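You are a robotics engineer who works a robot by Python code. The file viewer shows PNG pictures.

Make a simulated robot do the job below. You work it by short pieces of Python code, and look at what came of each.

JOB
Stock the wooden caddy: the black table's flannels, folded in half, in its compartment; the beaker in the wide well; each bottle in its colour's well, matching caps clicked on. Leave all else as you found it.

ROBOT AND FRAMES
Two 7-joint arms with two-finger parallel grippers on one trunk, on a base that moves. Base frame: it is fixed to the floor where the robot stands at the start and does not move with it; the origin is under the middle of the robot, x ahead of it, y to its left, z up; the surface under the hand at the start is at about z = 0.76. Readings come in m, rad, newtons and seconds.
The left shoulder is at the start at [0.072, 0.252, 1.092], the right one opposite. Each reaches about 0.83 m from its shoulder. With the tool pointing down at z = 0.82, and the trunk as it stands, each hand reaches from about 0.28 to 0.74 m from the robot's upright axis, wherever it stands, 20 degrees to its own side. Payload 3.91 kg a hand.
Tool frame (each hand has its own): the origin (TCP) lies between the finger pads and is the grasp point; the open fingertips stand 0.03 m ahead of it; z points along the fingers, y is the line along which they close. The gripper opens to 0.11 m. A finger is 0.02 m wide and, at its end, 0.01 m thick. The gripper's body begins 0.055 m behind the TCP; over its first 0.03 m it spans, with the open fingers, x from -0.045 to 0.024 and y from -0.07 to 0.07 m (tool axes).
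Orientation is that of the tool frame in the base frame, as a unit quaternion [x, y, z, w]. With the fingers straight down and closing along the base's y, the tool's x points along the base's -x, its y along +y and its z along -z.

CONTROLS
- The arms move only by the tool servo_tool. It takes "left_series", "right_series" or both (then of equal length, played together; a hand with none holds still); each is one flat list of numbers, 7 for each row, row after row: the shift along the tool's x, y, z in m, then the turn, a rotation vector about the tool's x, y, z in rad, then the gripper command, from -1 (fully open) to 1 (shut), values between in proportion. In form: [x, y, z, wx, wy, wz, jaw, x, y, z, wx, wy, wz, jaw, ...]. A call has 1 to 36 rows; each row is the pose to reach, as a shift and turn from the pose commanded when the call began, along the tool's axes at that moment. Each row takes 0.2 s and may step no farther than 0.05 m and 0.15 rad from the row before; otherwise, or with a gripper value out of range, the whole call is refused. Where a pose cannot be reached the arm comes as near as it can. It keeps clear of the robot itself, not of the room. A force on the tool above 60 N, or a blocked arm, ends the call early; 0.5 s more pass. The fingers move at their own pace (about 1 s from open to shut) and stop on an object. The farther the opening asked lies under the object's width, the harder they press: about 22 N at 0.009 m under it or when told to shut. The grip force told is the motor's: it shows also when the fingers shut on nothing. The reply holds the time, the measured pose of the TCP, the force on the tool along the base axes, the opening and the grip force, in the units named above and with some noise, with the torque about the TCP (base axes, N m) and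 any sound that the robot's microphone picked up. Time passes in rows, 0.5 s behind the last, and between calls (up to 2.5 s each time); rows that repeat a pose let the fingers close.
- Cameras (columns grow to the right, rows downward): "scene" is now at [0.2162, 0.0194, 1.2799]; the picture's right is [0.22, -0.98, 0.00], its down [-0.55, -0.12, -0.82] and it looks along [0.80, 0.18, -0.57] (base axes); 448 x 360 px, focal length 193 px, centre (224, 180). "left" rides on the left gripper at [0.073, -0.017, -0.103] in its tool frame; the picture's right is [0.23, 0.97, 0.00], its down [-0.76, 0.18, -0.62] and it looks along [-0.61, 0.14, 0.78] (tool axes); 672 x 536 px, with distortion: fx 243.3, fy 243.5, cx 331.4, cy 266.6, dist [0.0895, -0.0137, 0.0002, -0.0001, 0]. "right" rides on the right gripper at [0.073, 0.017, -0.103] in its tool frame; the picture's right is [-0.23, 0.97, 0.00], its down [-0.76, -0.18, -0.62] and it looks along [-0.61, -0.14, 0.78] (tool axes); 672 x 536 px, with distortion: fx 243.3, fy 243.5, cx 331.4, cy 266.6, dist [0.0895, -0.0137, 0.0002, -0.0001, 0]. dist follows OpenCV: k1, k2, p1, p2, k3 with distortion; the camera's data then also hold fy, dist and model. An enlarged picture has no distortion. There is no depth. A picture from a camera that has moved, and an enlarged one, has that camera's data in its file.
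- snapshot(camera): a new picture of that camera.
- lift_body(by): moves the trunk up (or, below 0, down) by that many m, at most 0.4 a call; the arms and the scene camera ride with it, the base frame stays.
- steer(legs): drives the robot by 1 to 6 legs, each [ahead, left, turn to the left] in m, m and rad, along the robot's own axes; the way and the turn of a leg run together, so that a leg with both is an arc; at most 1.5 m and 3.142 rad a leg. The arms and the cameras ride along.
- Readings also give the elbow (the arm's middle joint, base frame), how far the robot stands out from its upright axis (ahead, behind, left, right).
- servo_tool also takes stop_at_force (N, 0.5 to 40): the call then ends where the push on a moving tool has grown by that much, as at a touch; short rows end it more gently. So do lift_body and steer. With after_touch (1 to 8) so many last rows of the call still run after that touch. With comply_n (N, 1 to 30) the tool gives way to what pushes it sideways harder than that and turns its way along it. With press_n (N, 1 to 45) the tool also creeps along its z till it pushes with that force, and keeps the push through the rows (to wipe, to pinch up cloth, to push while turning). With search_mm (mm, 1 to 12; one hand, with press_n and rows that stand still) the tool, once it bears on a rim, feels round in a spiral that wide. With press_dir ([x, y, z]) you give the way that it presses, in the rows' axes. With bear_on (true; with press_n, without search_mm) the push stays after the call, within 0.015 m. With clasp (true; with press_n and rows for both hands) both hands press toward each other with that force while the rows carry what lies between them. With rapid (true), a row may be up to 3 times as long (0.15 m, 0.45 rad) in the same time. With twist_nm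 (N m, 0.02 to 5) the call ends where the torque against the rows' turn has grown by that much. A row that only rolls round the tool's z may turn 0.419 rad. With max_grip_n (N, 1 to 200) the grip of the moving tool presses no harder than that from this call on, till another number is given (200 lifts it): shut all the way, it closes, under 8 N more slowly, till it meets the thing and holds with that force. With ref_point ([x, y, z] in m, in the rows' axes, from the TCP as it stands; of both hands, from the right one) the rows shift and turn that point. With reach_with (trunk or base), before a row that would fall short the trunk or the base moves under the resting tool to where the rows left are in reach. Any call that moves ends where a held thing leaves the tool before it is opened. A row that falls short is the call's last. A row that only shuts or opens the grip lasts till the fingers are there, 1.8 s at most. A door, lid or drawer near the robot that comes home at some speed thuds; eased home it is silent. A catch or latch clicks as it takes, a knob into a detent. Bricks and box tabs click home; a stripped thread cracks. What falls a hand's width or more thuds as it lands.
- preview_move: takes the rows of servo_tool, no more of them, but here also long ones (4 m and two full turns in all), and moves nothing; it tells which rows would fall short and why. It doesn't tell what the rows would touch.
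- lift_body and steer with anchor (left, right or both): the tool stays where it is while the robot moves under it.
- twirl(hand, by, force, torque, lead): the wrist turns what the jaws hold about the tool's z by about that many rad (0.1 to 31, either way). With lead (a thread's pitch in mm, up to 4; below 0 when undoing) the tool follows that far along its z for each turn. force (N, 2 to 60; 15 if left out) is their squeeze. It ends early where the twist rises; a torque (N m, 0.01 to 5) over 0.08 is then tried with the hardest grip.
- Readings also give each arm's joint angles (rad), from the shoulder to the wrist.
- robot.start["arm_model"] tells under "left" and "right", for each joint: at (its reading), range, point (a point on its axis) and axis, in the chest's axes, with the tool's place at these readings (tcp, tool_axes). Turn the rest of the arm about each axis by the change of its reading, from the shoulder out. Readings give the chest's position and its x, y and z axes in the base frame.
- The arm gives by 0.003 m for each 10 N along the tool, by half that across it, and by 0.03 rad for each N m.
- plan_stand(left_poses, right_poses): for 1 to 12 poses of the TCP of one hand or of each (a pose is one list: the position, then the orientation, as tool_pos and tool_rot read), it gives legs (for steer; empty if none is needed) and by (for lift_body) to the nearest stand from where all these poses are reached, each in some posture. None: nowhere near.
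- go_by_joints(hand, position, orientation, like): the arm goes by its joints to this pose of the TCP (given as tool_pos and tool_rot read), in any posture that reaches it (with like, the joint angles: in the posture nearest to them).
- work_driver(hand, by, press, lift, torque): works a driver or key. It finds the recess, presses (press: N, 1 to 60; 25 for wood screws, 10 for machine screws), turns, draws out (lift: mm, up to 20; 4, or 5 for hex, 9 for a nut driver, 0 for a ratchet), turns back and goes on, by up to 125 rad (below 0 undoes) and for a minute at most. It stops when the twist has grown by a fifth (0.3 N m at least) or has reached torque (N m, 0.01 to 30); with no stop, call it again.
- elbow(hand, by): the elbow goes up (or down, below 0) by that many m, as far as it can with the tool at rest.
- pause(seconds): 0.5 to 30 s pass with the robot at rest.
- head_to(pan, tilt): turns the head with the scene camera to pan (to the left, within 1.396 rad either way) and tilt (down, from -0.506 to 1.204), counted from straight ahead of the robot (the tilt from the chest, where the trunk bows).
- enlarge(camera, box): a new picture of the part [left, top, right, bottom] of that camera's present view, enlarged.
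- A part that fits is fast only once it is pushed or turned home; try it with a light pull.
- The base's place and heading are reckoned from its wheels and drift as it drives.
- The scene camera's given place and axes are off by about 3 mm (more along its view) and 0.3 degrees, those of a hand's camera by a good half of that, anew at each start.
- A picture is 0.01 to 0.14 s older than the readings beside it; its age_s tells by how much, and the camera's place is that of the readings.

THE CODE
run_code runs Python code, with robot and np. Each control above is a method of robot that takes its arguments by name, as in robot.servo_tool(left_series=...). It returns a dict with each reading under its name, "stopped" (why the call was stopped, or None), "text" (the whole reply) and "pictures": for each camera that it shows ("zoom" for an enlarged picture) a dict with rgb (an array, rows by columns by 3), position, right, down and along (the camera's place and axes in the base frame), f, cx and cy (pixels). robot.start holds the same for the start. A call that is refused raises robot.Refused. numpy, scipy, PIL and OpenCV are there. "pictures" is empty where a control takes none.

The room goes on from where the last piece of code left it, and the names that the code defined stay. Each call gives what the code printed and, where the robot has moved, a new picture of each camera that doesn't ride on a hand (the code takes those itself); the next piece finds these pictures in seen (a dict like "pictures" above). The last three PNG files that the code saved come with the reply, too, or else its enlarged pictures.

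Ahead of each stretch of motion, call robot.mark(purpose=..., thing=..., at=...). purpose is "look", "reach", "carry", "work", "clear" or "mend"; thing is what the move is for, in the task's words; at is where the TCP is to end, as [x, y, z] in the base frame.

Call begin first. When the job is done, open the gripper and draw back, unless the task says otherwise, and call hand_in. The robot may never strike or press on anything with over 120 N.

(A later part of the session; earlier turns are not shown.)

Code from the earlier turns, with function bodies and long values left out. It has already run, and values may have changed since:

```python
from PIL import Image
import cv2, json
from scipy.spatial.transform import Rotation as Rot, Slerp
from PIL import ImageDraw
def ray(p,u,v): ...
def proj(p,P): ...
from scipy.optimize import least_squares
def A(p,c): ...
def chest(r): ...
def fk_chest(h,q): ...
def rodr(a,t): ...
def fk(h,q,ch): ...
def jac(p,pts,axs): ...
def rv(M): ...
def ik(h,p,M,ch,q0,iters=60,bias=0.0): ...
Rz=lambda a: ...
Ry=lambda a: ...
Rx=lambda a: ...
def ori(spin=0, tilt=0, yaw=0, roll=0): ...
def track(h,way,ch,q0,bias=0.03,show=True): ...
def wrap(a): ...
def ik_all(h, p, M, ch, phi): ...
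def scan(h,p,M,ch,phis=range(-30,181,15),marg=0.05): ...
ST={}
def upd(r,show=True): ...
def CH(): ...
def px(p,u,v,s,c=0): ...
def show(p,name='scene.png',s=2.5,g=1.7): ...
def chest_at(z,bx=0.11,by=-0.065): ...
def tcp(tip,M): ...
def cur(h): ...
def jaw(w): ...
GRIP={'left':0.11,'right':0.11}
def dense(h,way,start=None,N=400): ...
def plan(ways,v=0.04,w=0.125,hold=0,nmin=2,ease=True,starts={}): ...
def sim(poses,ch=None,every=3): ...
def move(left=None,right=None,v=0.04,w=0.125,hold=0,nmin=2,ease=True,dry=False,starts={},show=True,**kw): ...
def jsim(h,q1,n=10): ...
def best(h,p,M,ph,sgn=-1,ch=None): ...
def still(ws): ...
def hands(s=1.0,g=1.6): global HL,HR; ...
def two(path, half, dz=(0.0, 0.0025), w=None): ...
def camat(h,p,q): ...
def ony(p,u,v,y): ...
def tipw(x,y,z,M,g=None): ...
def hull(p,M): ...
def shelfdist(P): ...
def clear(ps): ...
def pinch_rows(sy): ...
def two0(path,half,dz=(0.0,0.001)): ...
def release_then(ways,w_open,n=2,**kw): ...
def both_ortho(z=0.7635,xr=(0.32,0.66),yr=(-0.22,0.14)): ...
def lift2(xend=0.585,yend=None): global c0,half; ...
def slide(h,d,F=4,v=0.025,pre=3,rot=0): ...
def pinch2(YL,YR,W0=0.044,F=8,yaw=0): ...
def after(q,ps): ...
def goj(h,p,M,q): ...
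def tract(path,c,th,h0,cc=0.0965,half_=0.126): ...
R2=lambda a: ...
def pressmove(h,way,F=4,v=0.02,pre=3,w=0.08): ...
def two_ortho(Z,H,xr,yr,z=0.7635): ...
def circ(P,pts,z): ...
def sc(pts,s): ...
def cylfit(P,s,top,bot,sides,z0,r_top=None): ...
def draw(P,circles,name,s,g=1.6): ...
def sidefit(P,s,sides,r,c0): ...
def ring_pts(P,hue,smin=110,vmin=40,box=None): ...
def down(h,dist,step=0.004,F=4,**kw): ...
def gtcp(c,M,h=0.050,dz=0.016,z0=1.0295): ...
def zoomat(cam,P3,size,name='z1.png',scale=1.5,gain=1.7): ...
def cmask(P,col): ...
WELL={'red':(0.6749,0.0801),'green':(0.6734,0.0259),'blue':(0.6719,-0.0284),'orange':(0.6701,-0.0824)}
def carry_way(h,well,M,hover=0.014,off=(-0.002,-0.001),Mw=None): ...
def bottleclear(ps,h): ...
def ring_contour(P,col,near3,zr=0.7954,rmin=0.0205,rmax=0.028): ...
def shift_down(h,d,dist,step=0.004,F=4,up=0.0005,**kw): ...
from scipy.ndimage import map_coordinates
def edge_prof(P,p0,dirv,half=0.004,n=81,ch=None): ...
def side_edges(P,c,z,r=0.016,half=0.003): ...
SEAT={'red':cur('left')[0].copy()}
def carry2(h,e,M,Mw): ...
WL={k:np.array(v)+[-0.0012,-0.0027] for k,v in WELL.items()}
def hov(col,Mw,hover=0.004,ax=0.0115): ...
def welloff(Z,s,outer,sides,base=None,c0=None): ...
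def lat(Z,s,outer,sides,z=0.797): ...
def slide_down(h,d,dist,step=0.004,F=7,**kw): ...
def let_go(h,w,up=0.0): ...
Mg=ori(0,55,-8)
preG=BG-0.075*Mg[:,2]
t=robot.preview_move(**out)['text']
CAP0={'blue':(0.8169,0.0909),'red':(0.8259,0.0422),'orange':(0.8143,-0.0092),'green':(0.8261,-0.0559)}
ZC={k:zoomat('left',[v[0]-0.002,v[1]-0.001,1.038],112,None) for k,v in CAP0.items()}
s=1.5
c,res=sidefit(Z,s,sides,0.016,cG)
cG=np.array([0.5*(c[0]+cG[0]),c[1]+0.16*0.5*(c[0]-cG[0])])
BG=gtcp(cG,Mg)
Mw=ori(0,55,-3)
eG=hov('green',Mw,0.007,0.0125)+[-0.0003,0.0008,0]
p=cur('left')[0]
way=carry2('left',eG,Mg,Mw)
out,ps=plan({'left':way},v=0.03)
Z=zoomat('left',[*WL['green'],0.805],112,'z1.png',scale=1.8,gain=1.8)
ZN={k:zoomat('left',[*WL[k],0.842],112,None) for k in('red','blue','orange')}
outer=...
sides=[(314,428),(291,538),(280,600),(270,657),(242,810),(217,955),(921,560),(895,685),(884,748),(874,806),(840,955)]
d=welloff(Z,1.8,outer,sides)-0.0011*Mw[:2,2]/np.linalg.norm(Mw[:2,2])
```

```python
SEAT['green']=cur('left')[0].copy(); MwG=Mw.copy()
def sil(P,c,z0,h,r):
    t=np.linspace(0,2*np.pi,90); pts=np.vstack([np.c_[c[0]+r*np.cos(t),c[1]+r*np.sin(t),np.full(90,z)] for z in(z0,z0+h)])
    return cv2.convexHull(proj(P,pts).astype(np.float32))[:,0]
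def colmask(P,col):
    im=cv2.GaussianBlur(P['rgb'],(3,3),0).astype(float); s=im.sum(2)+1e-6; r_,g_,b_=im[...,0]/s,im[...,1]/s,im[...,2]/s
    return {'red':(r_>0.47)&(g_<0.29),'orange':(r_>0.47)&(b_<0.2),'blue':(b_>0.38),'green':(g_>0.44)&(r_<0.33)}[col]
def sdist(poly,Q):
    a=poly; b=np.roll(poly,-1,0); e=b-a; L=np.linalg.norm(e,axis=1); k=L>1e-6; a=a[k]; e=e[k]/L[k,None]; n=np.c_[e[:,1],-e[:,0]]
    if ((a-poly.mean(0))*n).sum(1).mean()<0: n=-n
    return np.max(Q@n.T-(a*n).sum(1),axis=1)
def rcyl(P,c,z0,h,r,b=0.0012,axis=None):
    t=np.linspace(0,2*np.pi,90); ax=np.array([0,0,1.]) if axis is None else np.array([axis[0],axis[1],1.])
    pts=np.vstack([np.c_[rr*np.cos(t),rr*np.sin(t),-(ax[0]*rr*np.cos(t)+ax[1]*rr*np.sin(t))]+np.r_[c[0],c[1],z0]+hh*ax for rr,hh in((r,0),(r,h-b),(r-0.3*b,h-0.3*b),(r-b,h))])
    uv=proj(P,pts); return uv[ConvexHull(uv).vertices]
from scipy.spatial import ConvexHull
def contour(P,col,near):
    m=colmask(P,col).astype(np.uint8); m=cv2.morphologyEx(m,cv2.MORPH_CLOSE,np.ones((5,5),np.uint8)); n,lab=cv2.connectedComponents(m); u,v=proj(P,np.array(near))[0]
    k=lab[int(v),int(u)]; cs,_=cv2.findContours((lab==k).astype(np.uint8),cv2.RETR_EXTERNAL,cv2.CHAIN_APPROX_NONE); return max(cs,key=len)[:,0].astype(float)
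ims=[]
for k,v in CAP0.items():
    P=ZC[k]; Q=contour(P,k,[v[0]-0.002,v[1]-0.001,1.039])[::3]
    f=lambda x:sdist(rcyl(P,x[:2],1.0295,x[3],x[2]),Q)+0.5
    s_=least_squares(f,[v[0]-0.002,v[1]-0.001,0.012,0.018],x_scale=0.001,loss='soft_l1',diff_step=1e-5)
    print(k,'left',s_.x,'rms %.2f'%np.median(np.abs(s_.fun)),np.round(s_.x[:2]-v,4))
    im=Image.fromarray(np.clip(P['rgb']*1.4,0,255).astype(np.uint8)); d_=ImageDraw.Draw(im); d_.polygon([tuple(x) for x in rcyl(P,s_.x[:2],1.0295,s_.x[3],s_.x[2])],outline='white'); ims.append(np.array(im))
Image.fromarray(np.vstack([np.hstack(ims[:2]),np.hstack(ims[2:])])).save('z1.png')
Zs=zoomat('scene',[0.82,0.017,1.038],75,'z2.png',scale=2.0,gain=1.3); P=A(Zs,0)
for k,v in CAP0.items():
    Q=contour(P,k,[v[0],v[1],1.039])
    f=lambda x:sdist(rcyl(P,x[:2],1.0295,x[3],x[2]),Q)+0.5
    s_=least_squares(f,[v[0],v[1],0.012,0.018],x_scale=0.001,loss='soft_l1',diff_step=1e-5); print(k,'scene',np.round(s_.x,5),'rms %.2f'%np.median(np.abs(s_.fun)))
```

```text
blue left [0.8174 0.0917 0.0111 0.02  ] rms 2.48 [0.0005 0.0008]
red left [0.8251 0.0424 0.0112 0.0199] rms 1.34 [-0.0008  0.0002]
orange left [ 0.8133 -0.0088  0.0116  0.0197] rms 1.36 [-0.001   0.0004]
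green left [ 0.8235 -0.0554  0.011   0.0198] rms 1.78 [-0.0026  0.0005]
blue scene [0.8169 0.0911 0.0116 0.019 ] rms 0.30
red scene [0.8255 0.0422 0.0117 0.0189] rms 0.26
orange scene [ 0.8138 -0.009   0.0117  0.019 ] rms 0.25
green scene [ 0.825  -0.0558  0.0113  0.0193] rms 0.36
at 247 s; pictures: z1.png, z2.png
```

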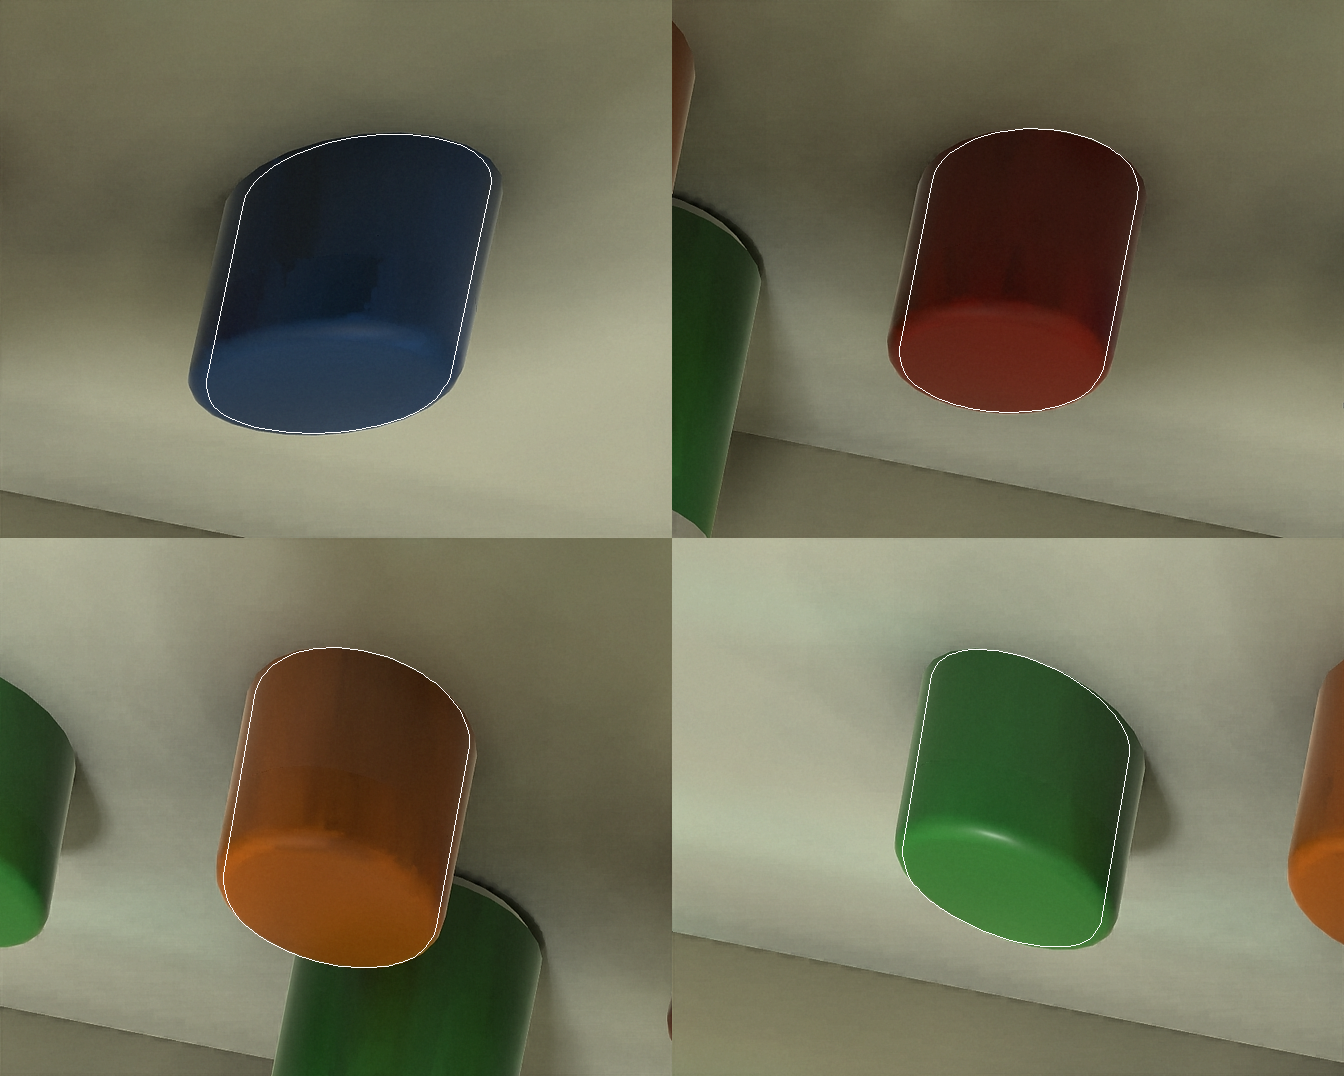

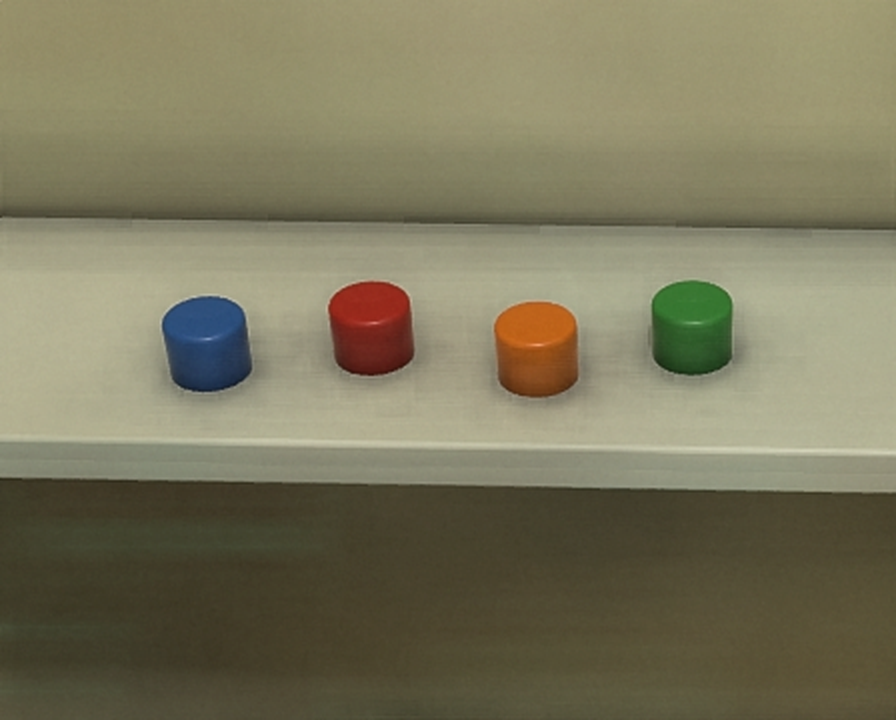

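```python
from scipy.ndimage import gaussian_filter, gaussian_filter1d
def resample(poly,n=160):
    c=np.vstack([poly,poly[:1]]); s=np.r_[0,np.cumsum(np.linalg.norm(np.diff(c,axis=0),axis=1))]; t=np.linspace(0,s[-1],n,endpoint=False)
    Q=np.c_[np.interp(t,s,c[:,0]),np.interp(t,s,c[:,1])]; e=np.roll(Q,-1,0)-np.roll(Q,1,0); N=np.c_[e[:,1],-e[:,0]]; N/=np.linalg.norm(N,axis=1)[:,None]
    if ((Q-Q.mean(0))*N).sum(1).mean()<0: N=-N
    return Q,N
def snap(P,Q,N,k):
    im=np.log(gaussian_filter(P['rgb'].astype(float),(0.6,0.6,0))+12); t=np.arange(-k,k+0.01,0.25); U=Q[:,None]+t[None,:,None]*N[:,None]
    pr=np.stack([map_coordinates(im[...,c],[U[...,1],U[...,0]],order=1,mode='nearest') for c in range(3)],-1)
    g=gaussian_filter1d(np.linalg.norm(np.gradient(pr,axis=1),axis=2),2,axis=1); i=g.argmax(1)
    return Q+t[i][:,None]*N,g.max(1)*4
def snapfit(P,model,x0,ks=(14,6,3),sel=None,gmin=0.02):
    x=np.array(x0,float)
    for k in ks:
        Q,N=resample(model(x)); m=np.ones(len(Q),bool) if sel is None else sel(Q,N,x)
        H_,W_=P['rgb'].shape[:2]; m&=(Q[:,0]>3)&(Q[:,1]>3)&(Q[:,0]<W_-4)&(Q[:,1]<H_-4)
        E,g=snap(P,Q[m],N[m],k); E=E[g>gmin]
        s_=least_squares(lambda d:sdist(model(x+d*0.001),E),np.zeros(len(x)),loss='cauchy',f_scale=max(0.7,k/6),diff_step=None,x_scale=1.0,jac='3-point'); x=x+s_.x*0.001
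    return x,np.median(np.abs(s_.fun)),E
def overlay(P,polys,E=None,g=1.4,s=1):
    im=Image.fromarray(np.clip(P['rgb']*g,0,255).astype(np.uint8)); im=im.resize((int(im.width*s),int(im.height*s)),Image.LANCZOS); d_=ImageDraw.Draw(im)
    for q in polys: d_.polygon([tuple((x+0.5)*s-0.5) for x in q],outline='white')
    if E is not None:
        for u,v in (E+0.5)*s-0.5: d_.ellipse([u-1,v-1,u+1,v+1],fill='magenta')
    return np.array(im)
P=A(Zs,0); CAPS={}
for k,v in CAP0.items():
    x,e,E=snapfit(P,lambda x:rcyl(P,x[:2],1.0295,x[3],x[2]),[v[0],v[1],0.012,0.019],ks=(3,2,2)); print(k,'scene',[round(a,5) for a in x.tolist()],round(e,2)); CAPS[k]=x[:2]
ims=[]
for k,v in CAP0.items():
    P=ZC[k]
    x,e,E=snapfit(P,lambda x:rcyl(P,x[:2],1.0295,x[3],x[2]),[v[0]-0.001,v[1],0.012,0.019]); print(k,'left',[round(a,5) for a in x.tolist()],round(e,2),np.round(x[:2]-CAPS[k],4))
    ims.append(overlay(P,[rcyl(P,x[:2],1.0295,x[3],x[2])],E))
Image.fromarray(np.vstack([np.hstack(ims[:2]),np.hstack(ims[2:])])).save('z1.png')
Image.fromarray(np.clip(np.hstack([ZN[k]['rgb'] for k in('red','blue')])*1.5,0,255).astype(np.uint8)).save('z2.png')
```

```text
blue scene [0.817, 0.09103, 0.01215, 0.01869] 0.01
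red scene [0.82543, 0.04221, 0.01208, 0.0186] 0.01
orange scene [0.81371, -0.009, 0.01204, 0.01876] 0.0
green scene [0.82522, -0.05576, 0.01206, 0.01882] 0.05
blue left [0.81857, 0.09167, 0.01252, 0.01904] 0.46 [0.0016 0.0006]
red left [0.82628, 0.04221, 0.01242, 0.01891] 0.5 [ 0.0009 -0.    ]
orange left [0.8142, -0.00906, 0.0125, 0.01864] 0.45 [ 0.0005 -0.0001]
green left [0.82492, -0.05553, 0.0124, 0.01861] 0.45 [-0.0003  0.0002]
at 247 s; pictures: z1.png, z2.png
```

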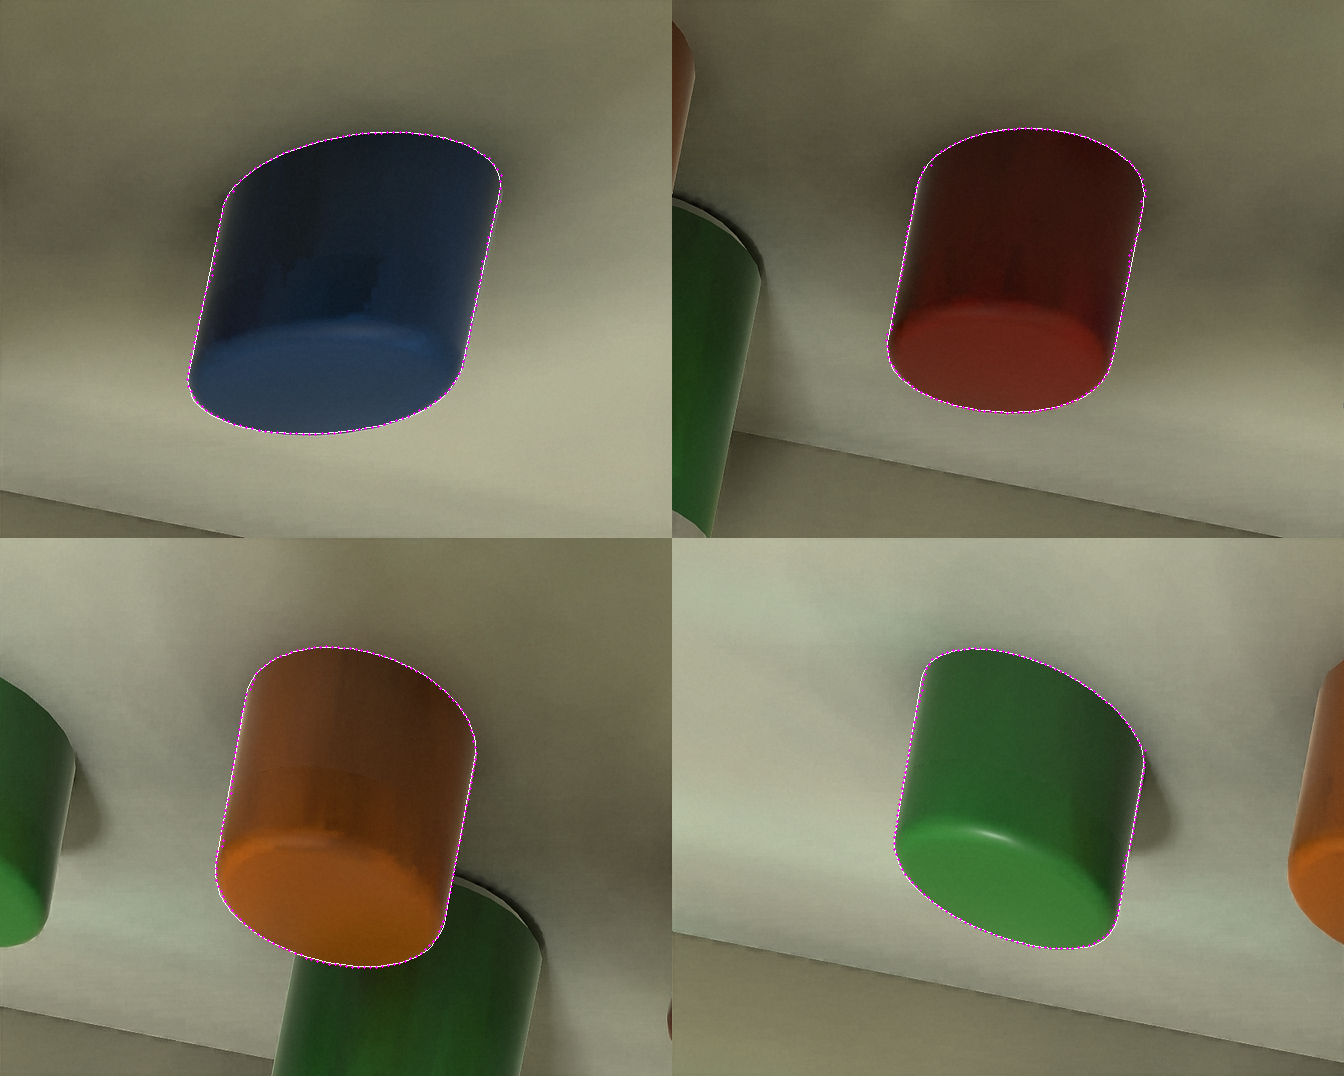

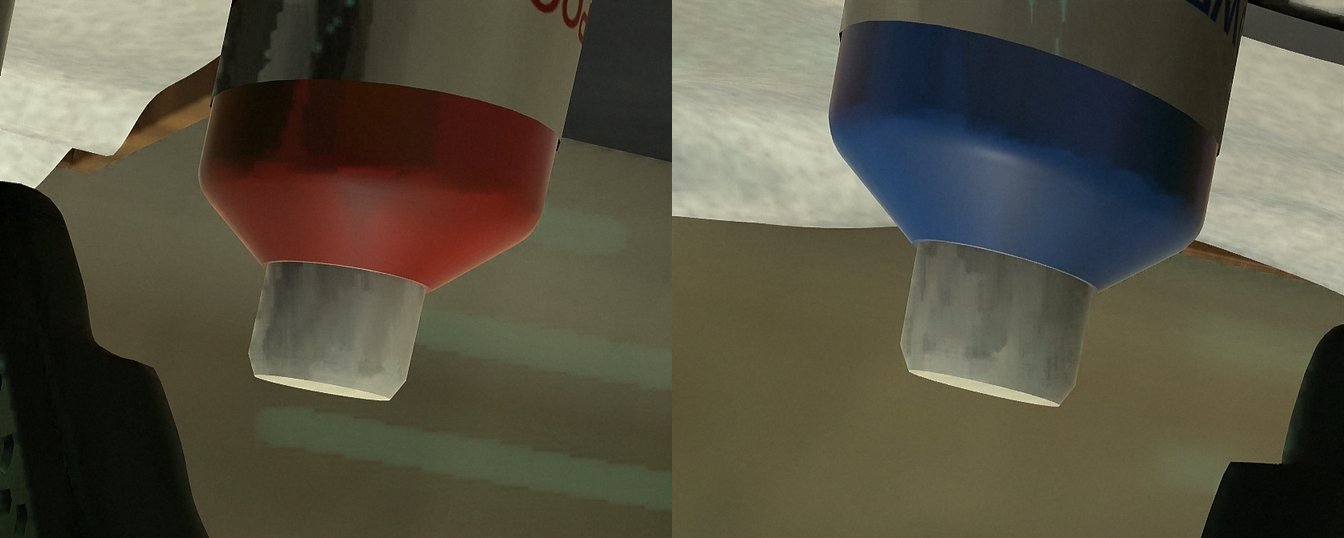

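```python
CAPL={'blue':np.array([0.8172,0.0913]),'red':np.array([0.8253,0.0422]),'orange':np.array([0.8133,-0.009]),'green':np.array([0.8243,-0.0555])}
def ctcp(c,M,z0=1.0295,a=0.0065,h=0.0108):
    f=M[:2,2]/np.linalg.norm(M[:2,2]); return tcp(np.r_[np.array(c)+a*f,z0+h],M)
p,M=cur('left'); Mc=ori(0,55,0); G=ctcp(CAPL['blue'],Mc); pre=G-0.055*Mc[:,2]; print(G,pre)
way=[(p-0.04*MwG[:,2]+[0,0,0.004],MwG,0.038),([0.63,0.035,0.93],MwG,0.038),([0.675,0.07,1.05],Mc,0.037),(pre,Mc,0.036)]
out,ps=plan({'left':way+[(G,Mc)]}); sim(ps); clear(ps); t=robot.preview_move(**out)['text']; print(t)
print('tip-shelf',[round(float(shelfdist(x[0]+0.03*x[1][:,2])[0]),3) for x in ps['left']])
assert 'every row' in t
robot.mark(purpose='clear',thing='green bottle',at=[float(x) for x in way[0][0]])
let_go('left',0.037,0.003)
robot.mark(purpose='reach',thing='blue cap',at=[float(x) for x in G])
way[0]=(way[0][0],MwG,0.037)
move(left=way,v=0.04)
hands()
Z=zoomat('left',[*CAPL['blue'],1.05],200,'z1.png',scale=1.5,gain=1.5)
```

```text
[0.7991 0.0919 1.0575] [0.7541 0.0933 1.0891]
sim left rows 12 err 0.000 q [ 0.98 -0.07 -0.19  1.42 -0.08 -1.23  0.18] elbow end [0.3808 0.1576 1.0164] ymax 0.160 zmin 0.910
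left shelf-wrist 0.134 shelf-body 0.057 body zmin 0.808 y range -0.042 0.166
every row is in reach
tip-shelf [0.224, 0.207, 0.177, 0.15, 0.125, 0.104, 0.084, 0.061, 0.044, 0.035, 0.018, 0.009]
released 0.0367 [0.0, -0.6, 0.6] [0.6585, 0.0246, 0.8282]
t 250.4 stopped None ["left joints allow a turn about the tool's z of: [5.061, -0.698]", 'stops so far: 3']
  left [0.7538, 0.0933, 1.09] [0.016, 0.887, -0.01, 0.462] F [0.3, -0.7, 0.1] w 0.0367 0.1 elb [0.368, 0.159, 1.0018] q [0.916, -0.065, -0.195, 1.669, -0.082, -1.414, 0.168]
  right [0.5295, -0.2788, 0.9709] [0.014, 0.944, -0.006, 0.329] F [0.6, -0.8, -0.2] w 0.0756 0.0 elb [0.353, -0.566, 1.202] q [1.676, 0.927, -1.887, 2.34, -2.606, 1.342, -1.477]
  base [0.1098, -0.0649, -0.004] out [0.68, 0.28, 0.31, 0.57] chest [0.1137, -0.0656, 1.2427] [0.9751, -0.0001, -0.2217]
at 250 s; pictures: scene, hands.png, z1.png
```

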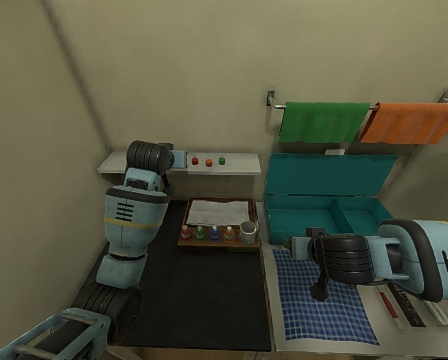

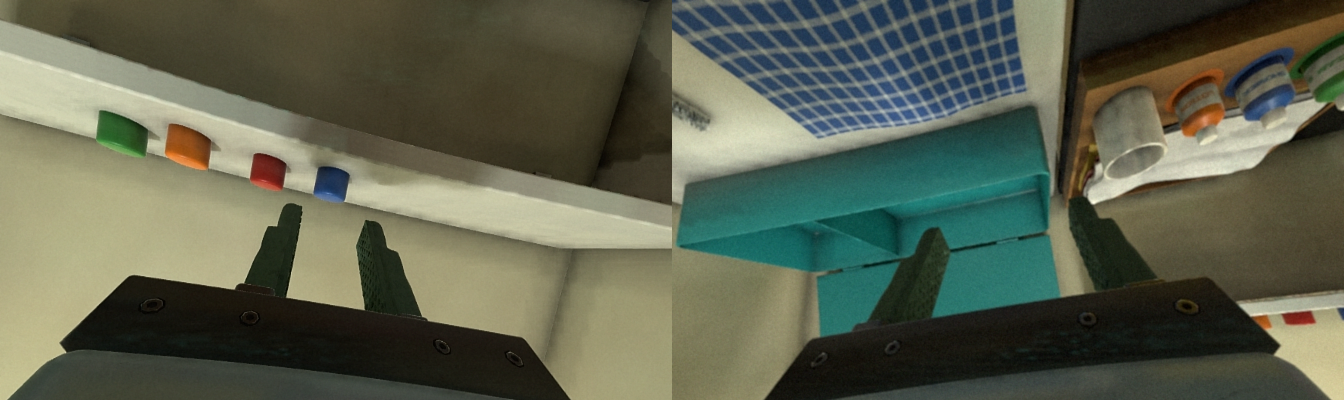

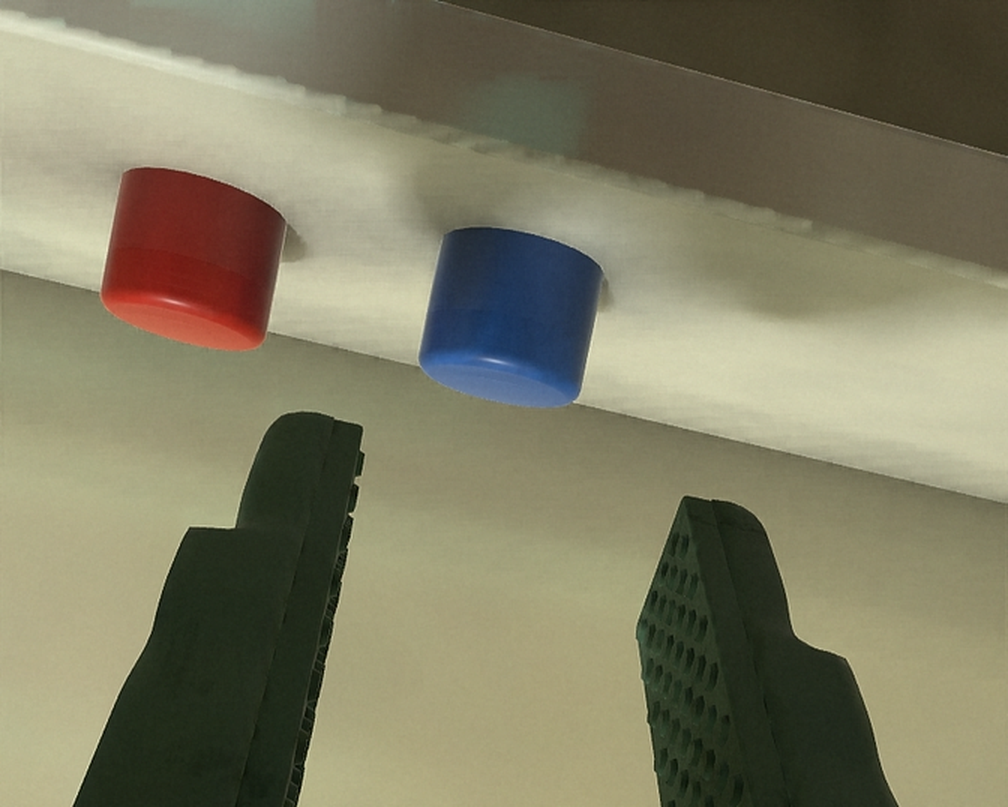

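```python
p,M=cur('left')
for u,v in sc([(683,496),(638,625),(362,425)],1.5):
    o,d_=ray(Z,u,v); o=M.T@(o-p); d_=M.T@d_; print('tip corner (tool)',o+d_*(0.03-o[2])/d_[2])
def capfit(c0,z0=1.0295,r=0.0124,show=None):
    P=zoomat('left',[c0[0],c0[1],z0+0.009],112,None)
    x,e,E=snapfit(P,lambda x:rcyl(P,x[:2],z0,x[3],x[2]),[c0[0],c0[1],r,0.0187],ks=(18,7,3))
    y,e2,_=snapfit(P,lambda x:rcyl(P,x[:2],x[2],x[3],r),[x[0],x[1],z0,0.0187],ks=(5,3))
    print('cap fit z fixed',np.round(x,4),round(e,2),'r fixed',np.round(y,4),round(e2,2))
    if show: Image.fromarray(overlay(P,[rcyl(P,x[:2],z0,x[3],x[2])],E)).save(show)
    return x,y
x,y=capfit(CAPL['blue'])
Zs=zoomat('scene',[0.672,0.0,0.83],75,'z2.png',scale=2.6,gain=1.4)
```

```text
tip corner (tool) [0.0081 0.02   0.03  ]
tip corner (tool) [-0.0109  0.0201  0.03  ]
tip corner (tool) [ 0.0085 -0.0189  0.03  ]
cap fit z fixed [0.8177 0.0901 0.0125 0.019 ] 0.3 r fixed [0.8163 0.09   1.0299 0.0189] 0.35
at 250 s; pictures: z2.png
```

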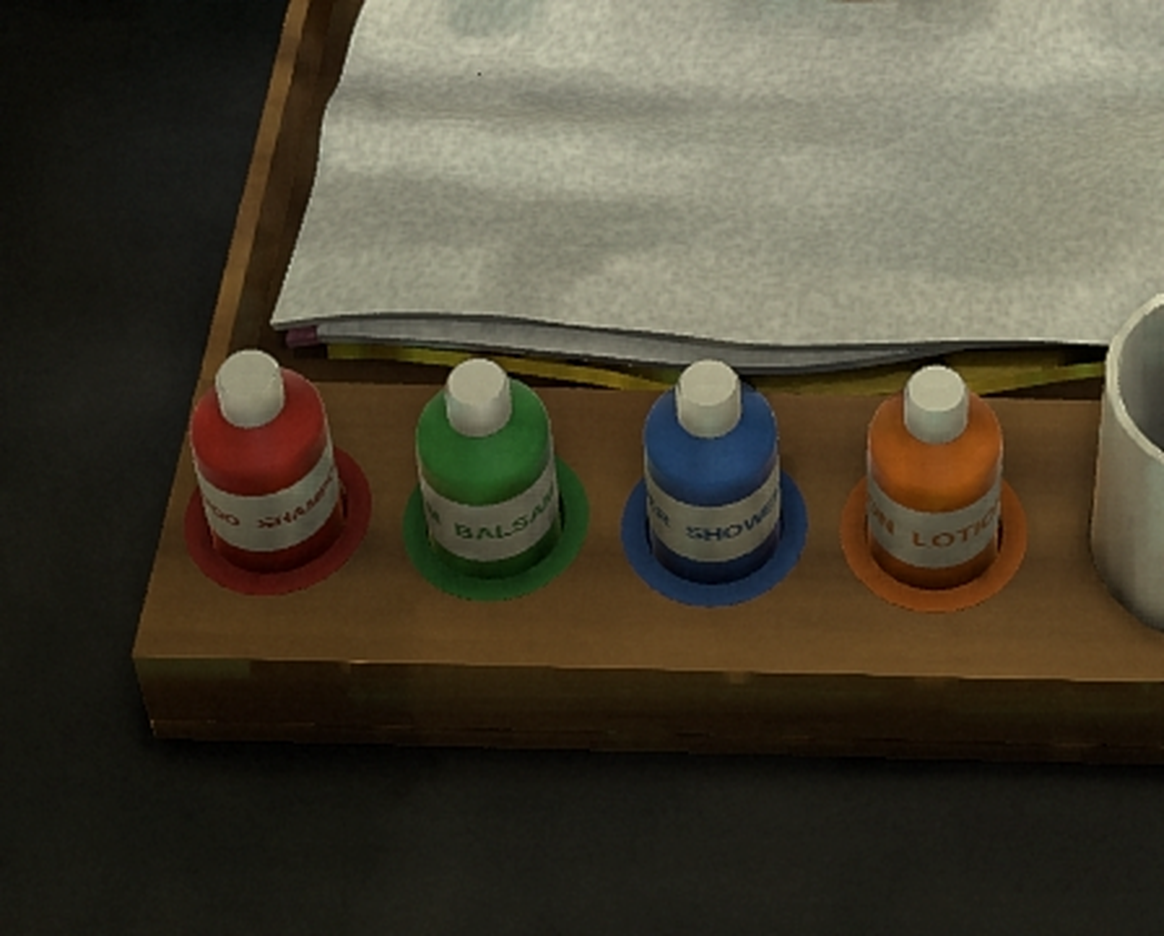

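```python
def neckpoly(P,c,ztop,r=0.0078,rt=0.0066,b=0.0018,L=0.0115):
    t=np.linspace(0,2*np.pi,72); pts=np.vstack([np.c_[c[0]+rr*np.cos(t),c[1]+rr*np.sin(t),np.full(72,z)] for rr,z in((r,ztop-L),(r,ztop-b),(rt,ztop))])
    uv=proj(P,pts); return uv[ConvexHull(uv).vertices]
P=A(Zs,0); NECK={}; polys=[]
for k,v in WELL.items():
    x,e,E=snapfit(P,lambda x:neckpoly(P,x[:2],0.852,x[2],x[2]-0.0012,L=x[3]),[v[0],v[1],0.0078,0.0115],ks=(4,2,2))
    NECK[k]=x[:2]; polys.append(neckpoly(P,x[:2],0.852,x[2],x[2]-0.0012,L=x[3])); print(k,np.round(x,4),'rel. well',np.round(x[:2]-v,4))
Image.fromarray(overlay(P,polys,s=2.4)).save('z2.png')
cc=np.array([0.8172,0.0901-0.0005]); G=ctcp(cc,Mc,a=0.0055,h=0.0097); print(G)
move(left=[(G,Mc,0.035)],v=0.02,show=True)
hands()
Z=zoomat('left',[*cc,1.042],150,'z1.png',scale=1.5,gain=1.7)
```

```text
red [0.6755 0.0803 0.0077 0.0114] rel. well [0.0006 0.0002]
green [0.6727 0.026  0.0076 0.0113] rel. well [-0.0007  0.0001]
blue [ 0.6721 -0.0286  0.0077  0.011 ] rel. well [ 0.0002 -0.0002]
orange [ 0.6707 -0.0823  0.0076  0.0117] rel. well [0.0006 0.0001]
[0.7981 0.0902 1.0564]
t 251.7 stopped None ["left joints allow a turn about the tool's z of: [4.887, -0.698]", 'stops so far: 3']
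  left [0.7973, 0.0899, 1.0553] [0.013, 0.886, -0.003, 0.463] F [0.0, -0.9, 0.3] w 0.0367 0.1 elb [0.3791, 0.1569, 1.0142] q [0.967, -0.072, -0.195, 1.435, -0.096, -1.232, 0.187]
  right [0.5295, -0.279, 0.971] [0.015, 0.944, -0.006, 0.329] F [0.6, -0.8, -0.3] w 0.0756 0.1 elb [0.3529, -0.567, 1.203] q [1.676, 0.927, -1.887, 2.34, -2.606, 1.342, -1.477]
  base [0.1098, -0.0649, -0.004] out [0.72, 0.28, 0.31, 0.57] chest [0.1137, -0.0657, 1.2427] [0.9751, -0.0001, -0.2217]
at 252 s; pictures: scene, z2.png, hands.png, z1.png
```

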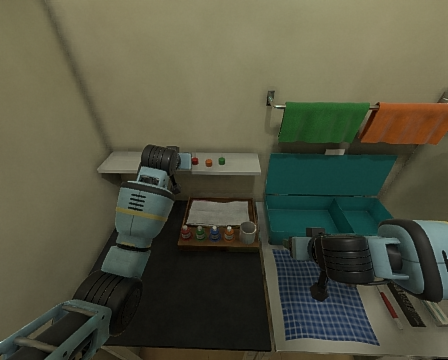

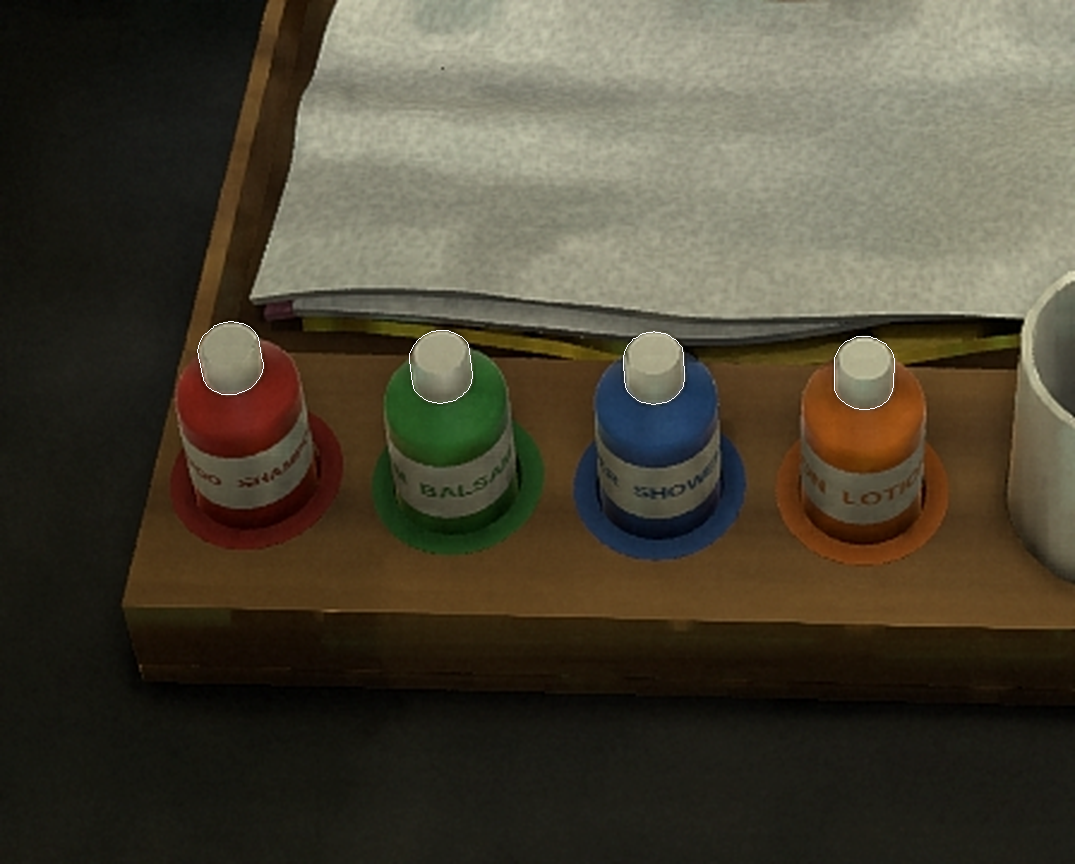

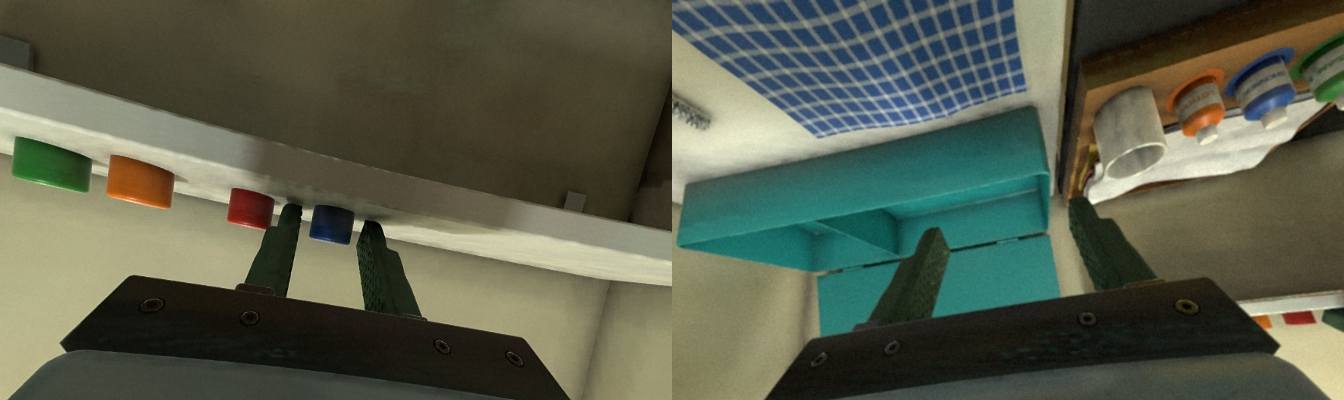

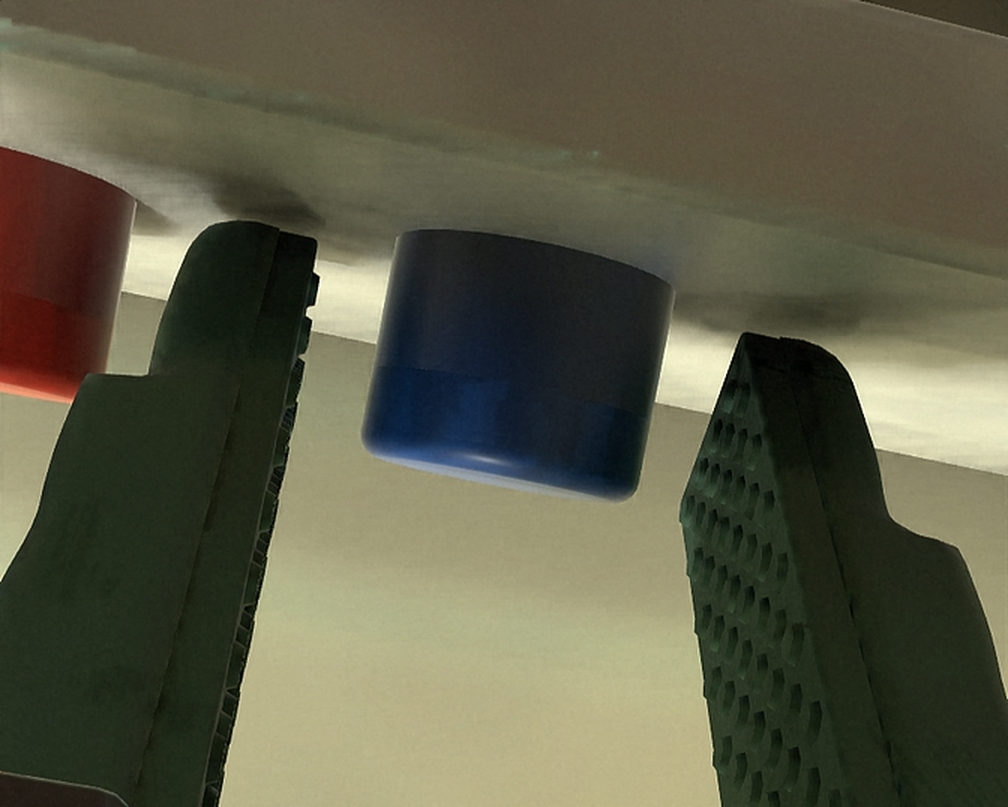

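```python
def close_on(h,d=(0,0,0),w1=0.028):
    p,M=cur(h); t=M.T@np.array(d,float)
    upd(robot.servo_tool(**{h+'_series':[float(x) for w in (w1,0,0) for x in (*t,0,0,0,jaw(w))]}),False); GRIP[h]=0.0
    print('closed',ST[h+'_width'],ST[h+'_finger_force'],ST[h+'_tool_pos'],ST[h+'_wrist_force'])
close_on('left',(0.002,0,0),0.033)
assert 0.021<ST['left_width']<0.027
p,M=cur('left'); hands(); Z=zoomat('left',[*cc,1.04],112,'z2.png',scale=1.5,gain=1.7); ZG=Z
f=M[:2,2]/np.linalg.norm(M[:2,2]); ax=(cc-p[:2])@f; dzc=p[2]-1.0297; print('cap ahead of TCP',ax,'rim below TCP',dzc)
NL={'red':np.array([0.6743,0.0778]),'green':np.array([0.6712,0.0240]),'blue':np.array([0.6704,-0.0303]),'orange':np.array([0.6693,-0.0836])}
def chov(col,Mw,ax,dzc,hover=0.004):
    f=Mw[:2,2]/np.linalg.norm(Mw[:2,2]); n=np.array([-f[1],f[0]]); return np.r_[NL[col]-ax*f-0.0005*n,0.854+dzc+hover]
def capcarry(e,M,Mw):
    p,_=cur('left'); Mm=Rot.from_rotvec(0.4*rv(Mw@M.T)).as_matrix()@M; Mn=Rot.from_rotvec(0.85*rv(Mw@M.T)).as_matrix()@M
    return [(p+[-0.004,0,0.012],M),([0.745,p[1]*0.95+e[1]*0.05,p[2]+0.014],M),([0.70,p[1]*0.65+e[1]*0.35,1.04],Mm),([0.662,p[1]*0.15+e[1]*0.85,0.96],Mn),(e+[0,0,0.025],Mw),(e,Mw)]
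Mw=ori(0,55,-15); e=chov('blue',Mw,ax,dzc); way=capcarry(e,Mc,Mw)
out,ps=plan({'left':way},v=0.035); sim(ps); clear(ps)
print('cap-shelf',[round(float(shelfdist([x[0]+[ax+0.0124,0,-dzc],x[0]+[ax+0.0124,0,-dzc+0.019],x[0]+[ax-0.0124,0,-dzc]]).min()),3) for x in ps['left']])
```

```text
closed 0.0241 22.1 [0.7996, 0.0901, 1.0557] [-0.1, -0.6, 0.4]
cap ahead of TCP 0.017606962625013305 rim below TCP 0.026000000000000023
sim left rows 11 err 0.000 q [ 0.45 -0.08 -0.43  1.67 -0.13 -0.95  0.18] elbow end [0.233  0.1481 0.9217] ymax 0.157 zmin 0.922
left shelf-wrist 0.147 shelf-body 0.070 body zmin 0.855 y range -0.087 0.163
cap-shelf [0.011, 0.013, 0.025, 0.044, 0.06, 0.075, 0.093, 0.115, 0.139, 0.157, 0.165]
at 253 s; pictures: scene, hands.png, z2.png
```

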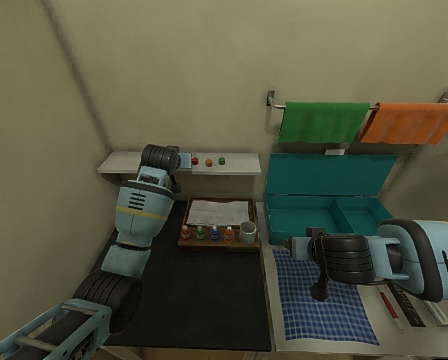

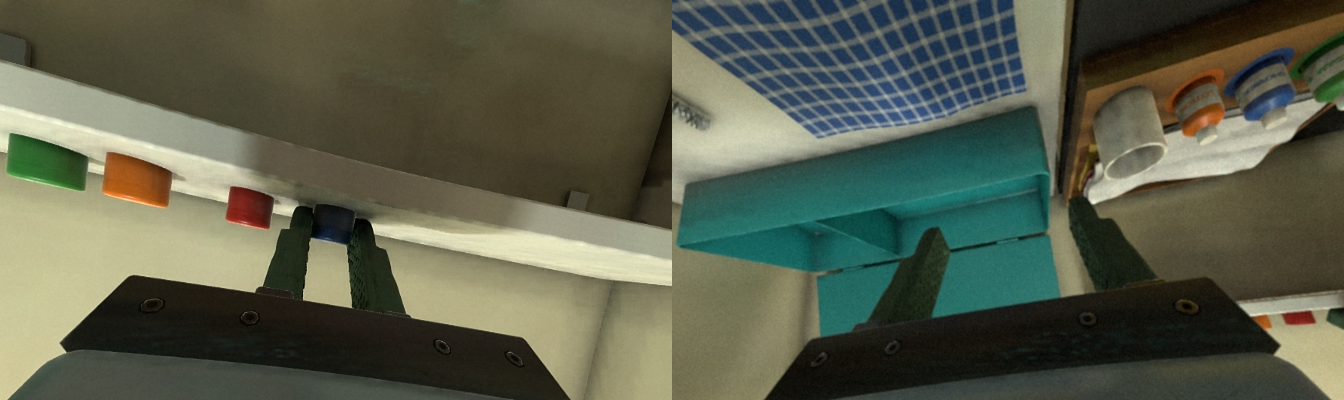

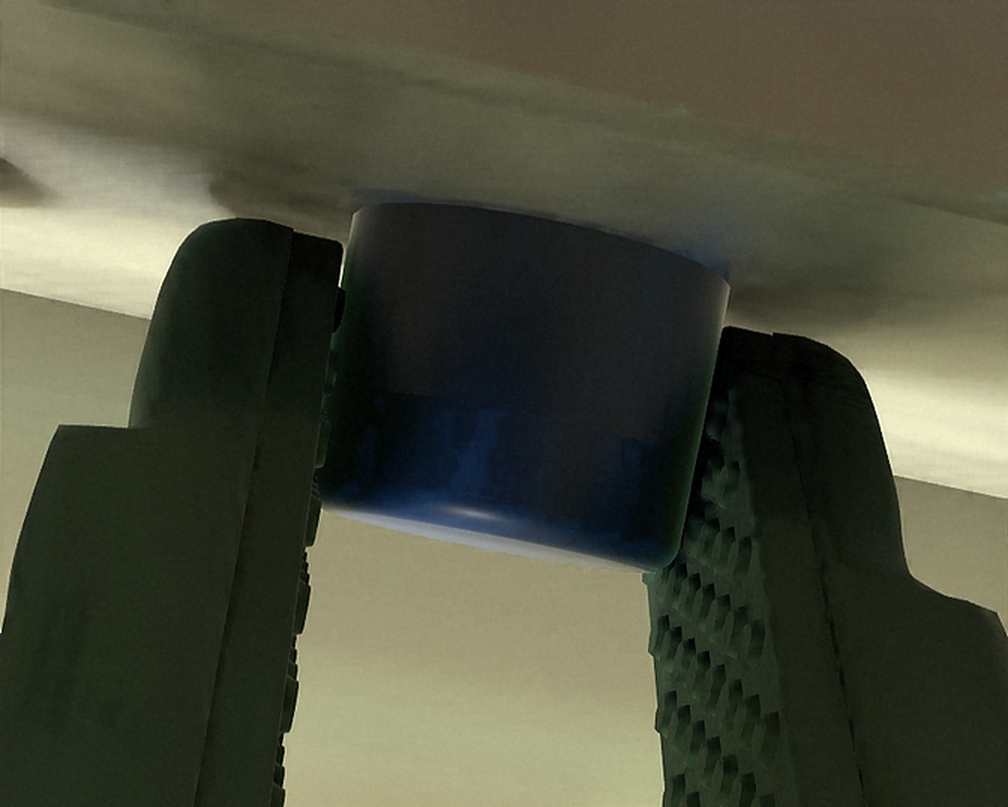

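```python
robot.mark(purpose='carry',thing='blue cap',at=[float(x) for x in e-[0,0,0.016]])
move(left=way,v=0.033,hold=1)
hands()
Z=zoomat('left',[*NL['blue'],0.858],112,'z1.png',scale=1.8,gain=1.8)
ZR=zoomat('right',[*NL['blue'],0.858],112,'z2.png',scale=1.8,gain=1.6)
```

```text
t 255.3 stopped None ["left joints allow a turn about the tool's z of: [5.411, -0.175]", 'stops so far: 3']
  left [0.6541, -0.0265, 0.8847] [0.129, 0.877, -0.068, 0.457] F [0.3, -0.7, 0.4] w 0.0241 21.7 elb [0.234, 0.147, 0.9218] q [0.449, -0.082, -0.429, 1.663, -0.129, -0.953, 0.175]
  right [0.5294, -0.2788, 0.971] [0.014, 0.944, -0.006, 0.329] F [0.6, -0.7, -0.2] w 0.0756 0.1 elb [0.3531, -0.567, 1.2031] q [1.676, 0.927, -1.887, 2.34, -2.606, 1.342, -1.477]
  base [0.1098, -0.0649, -0.004] out [0.58, 0.28, 0.31, 0.57] chest [0.1137, -0.0655, 1.2427] [0.9751, -0.0001, -0.2217]
at 255 s; pictures: scene, hands.png, z1.png, z2.png
```

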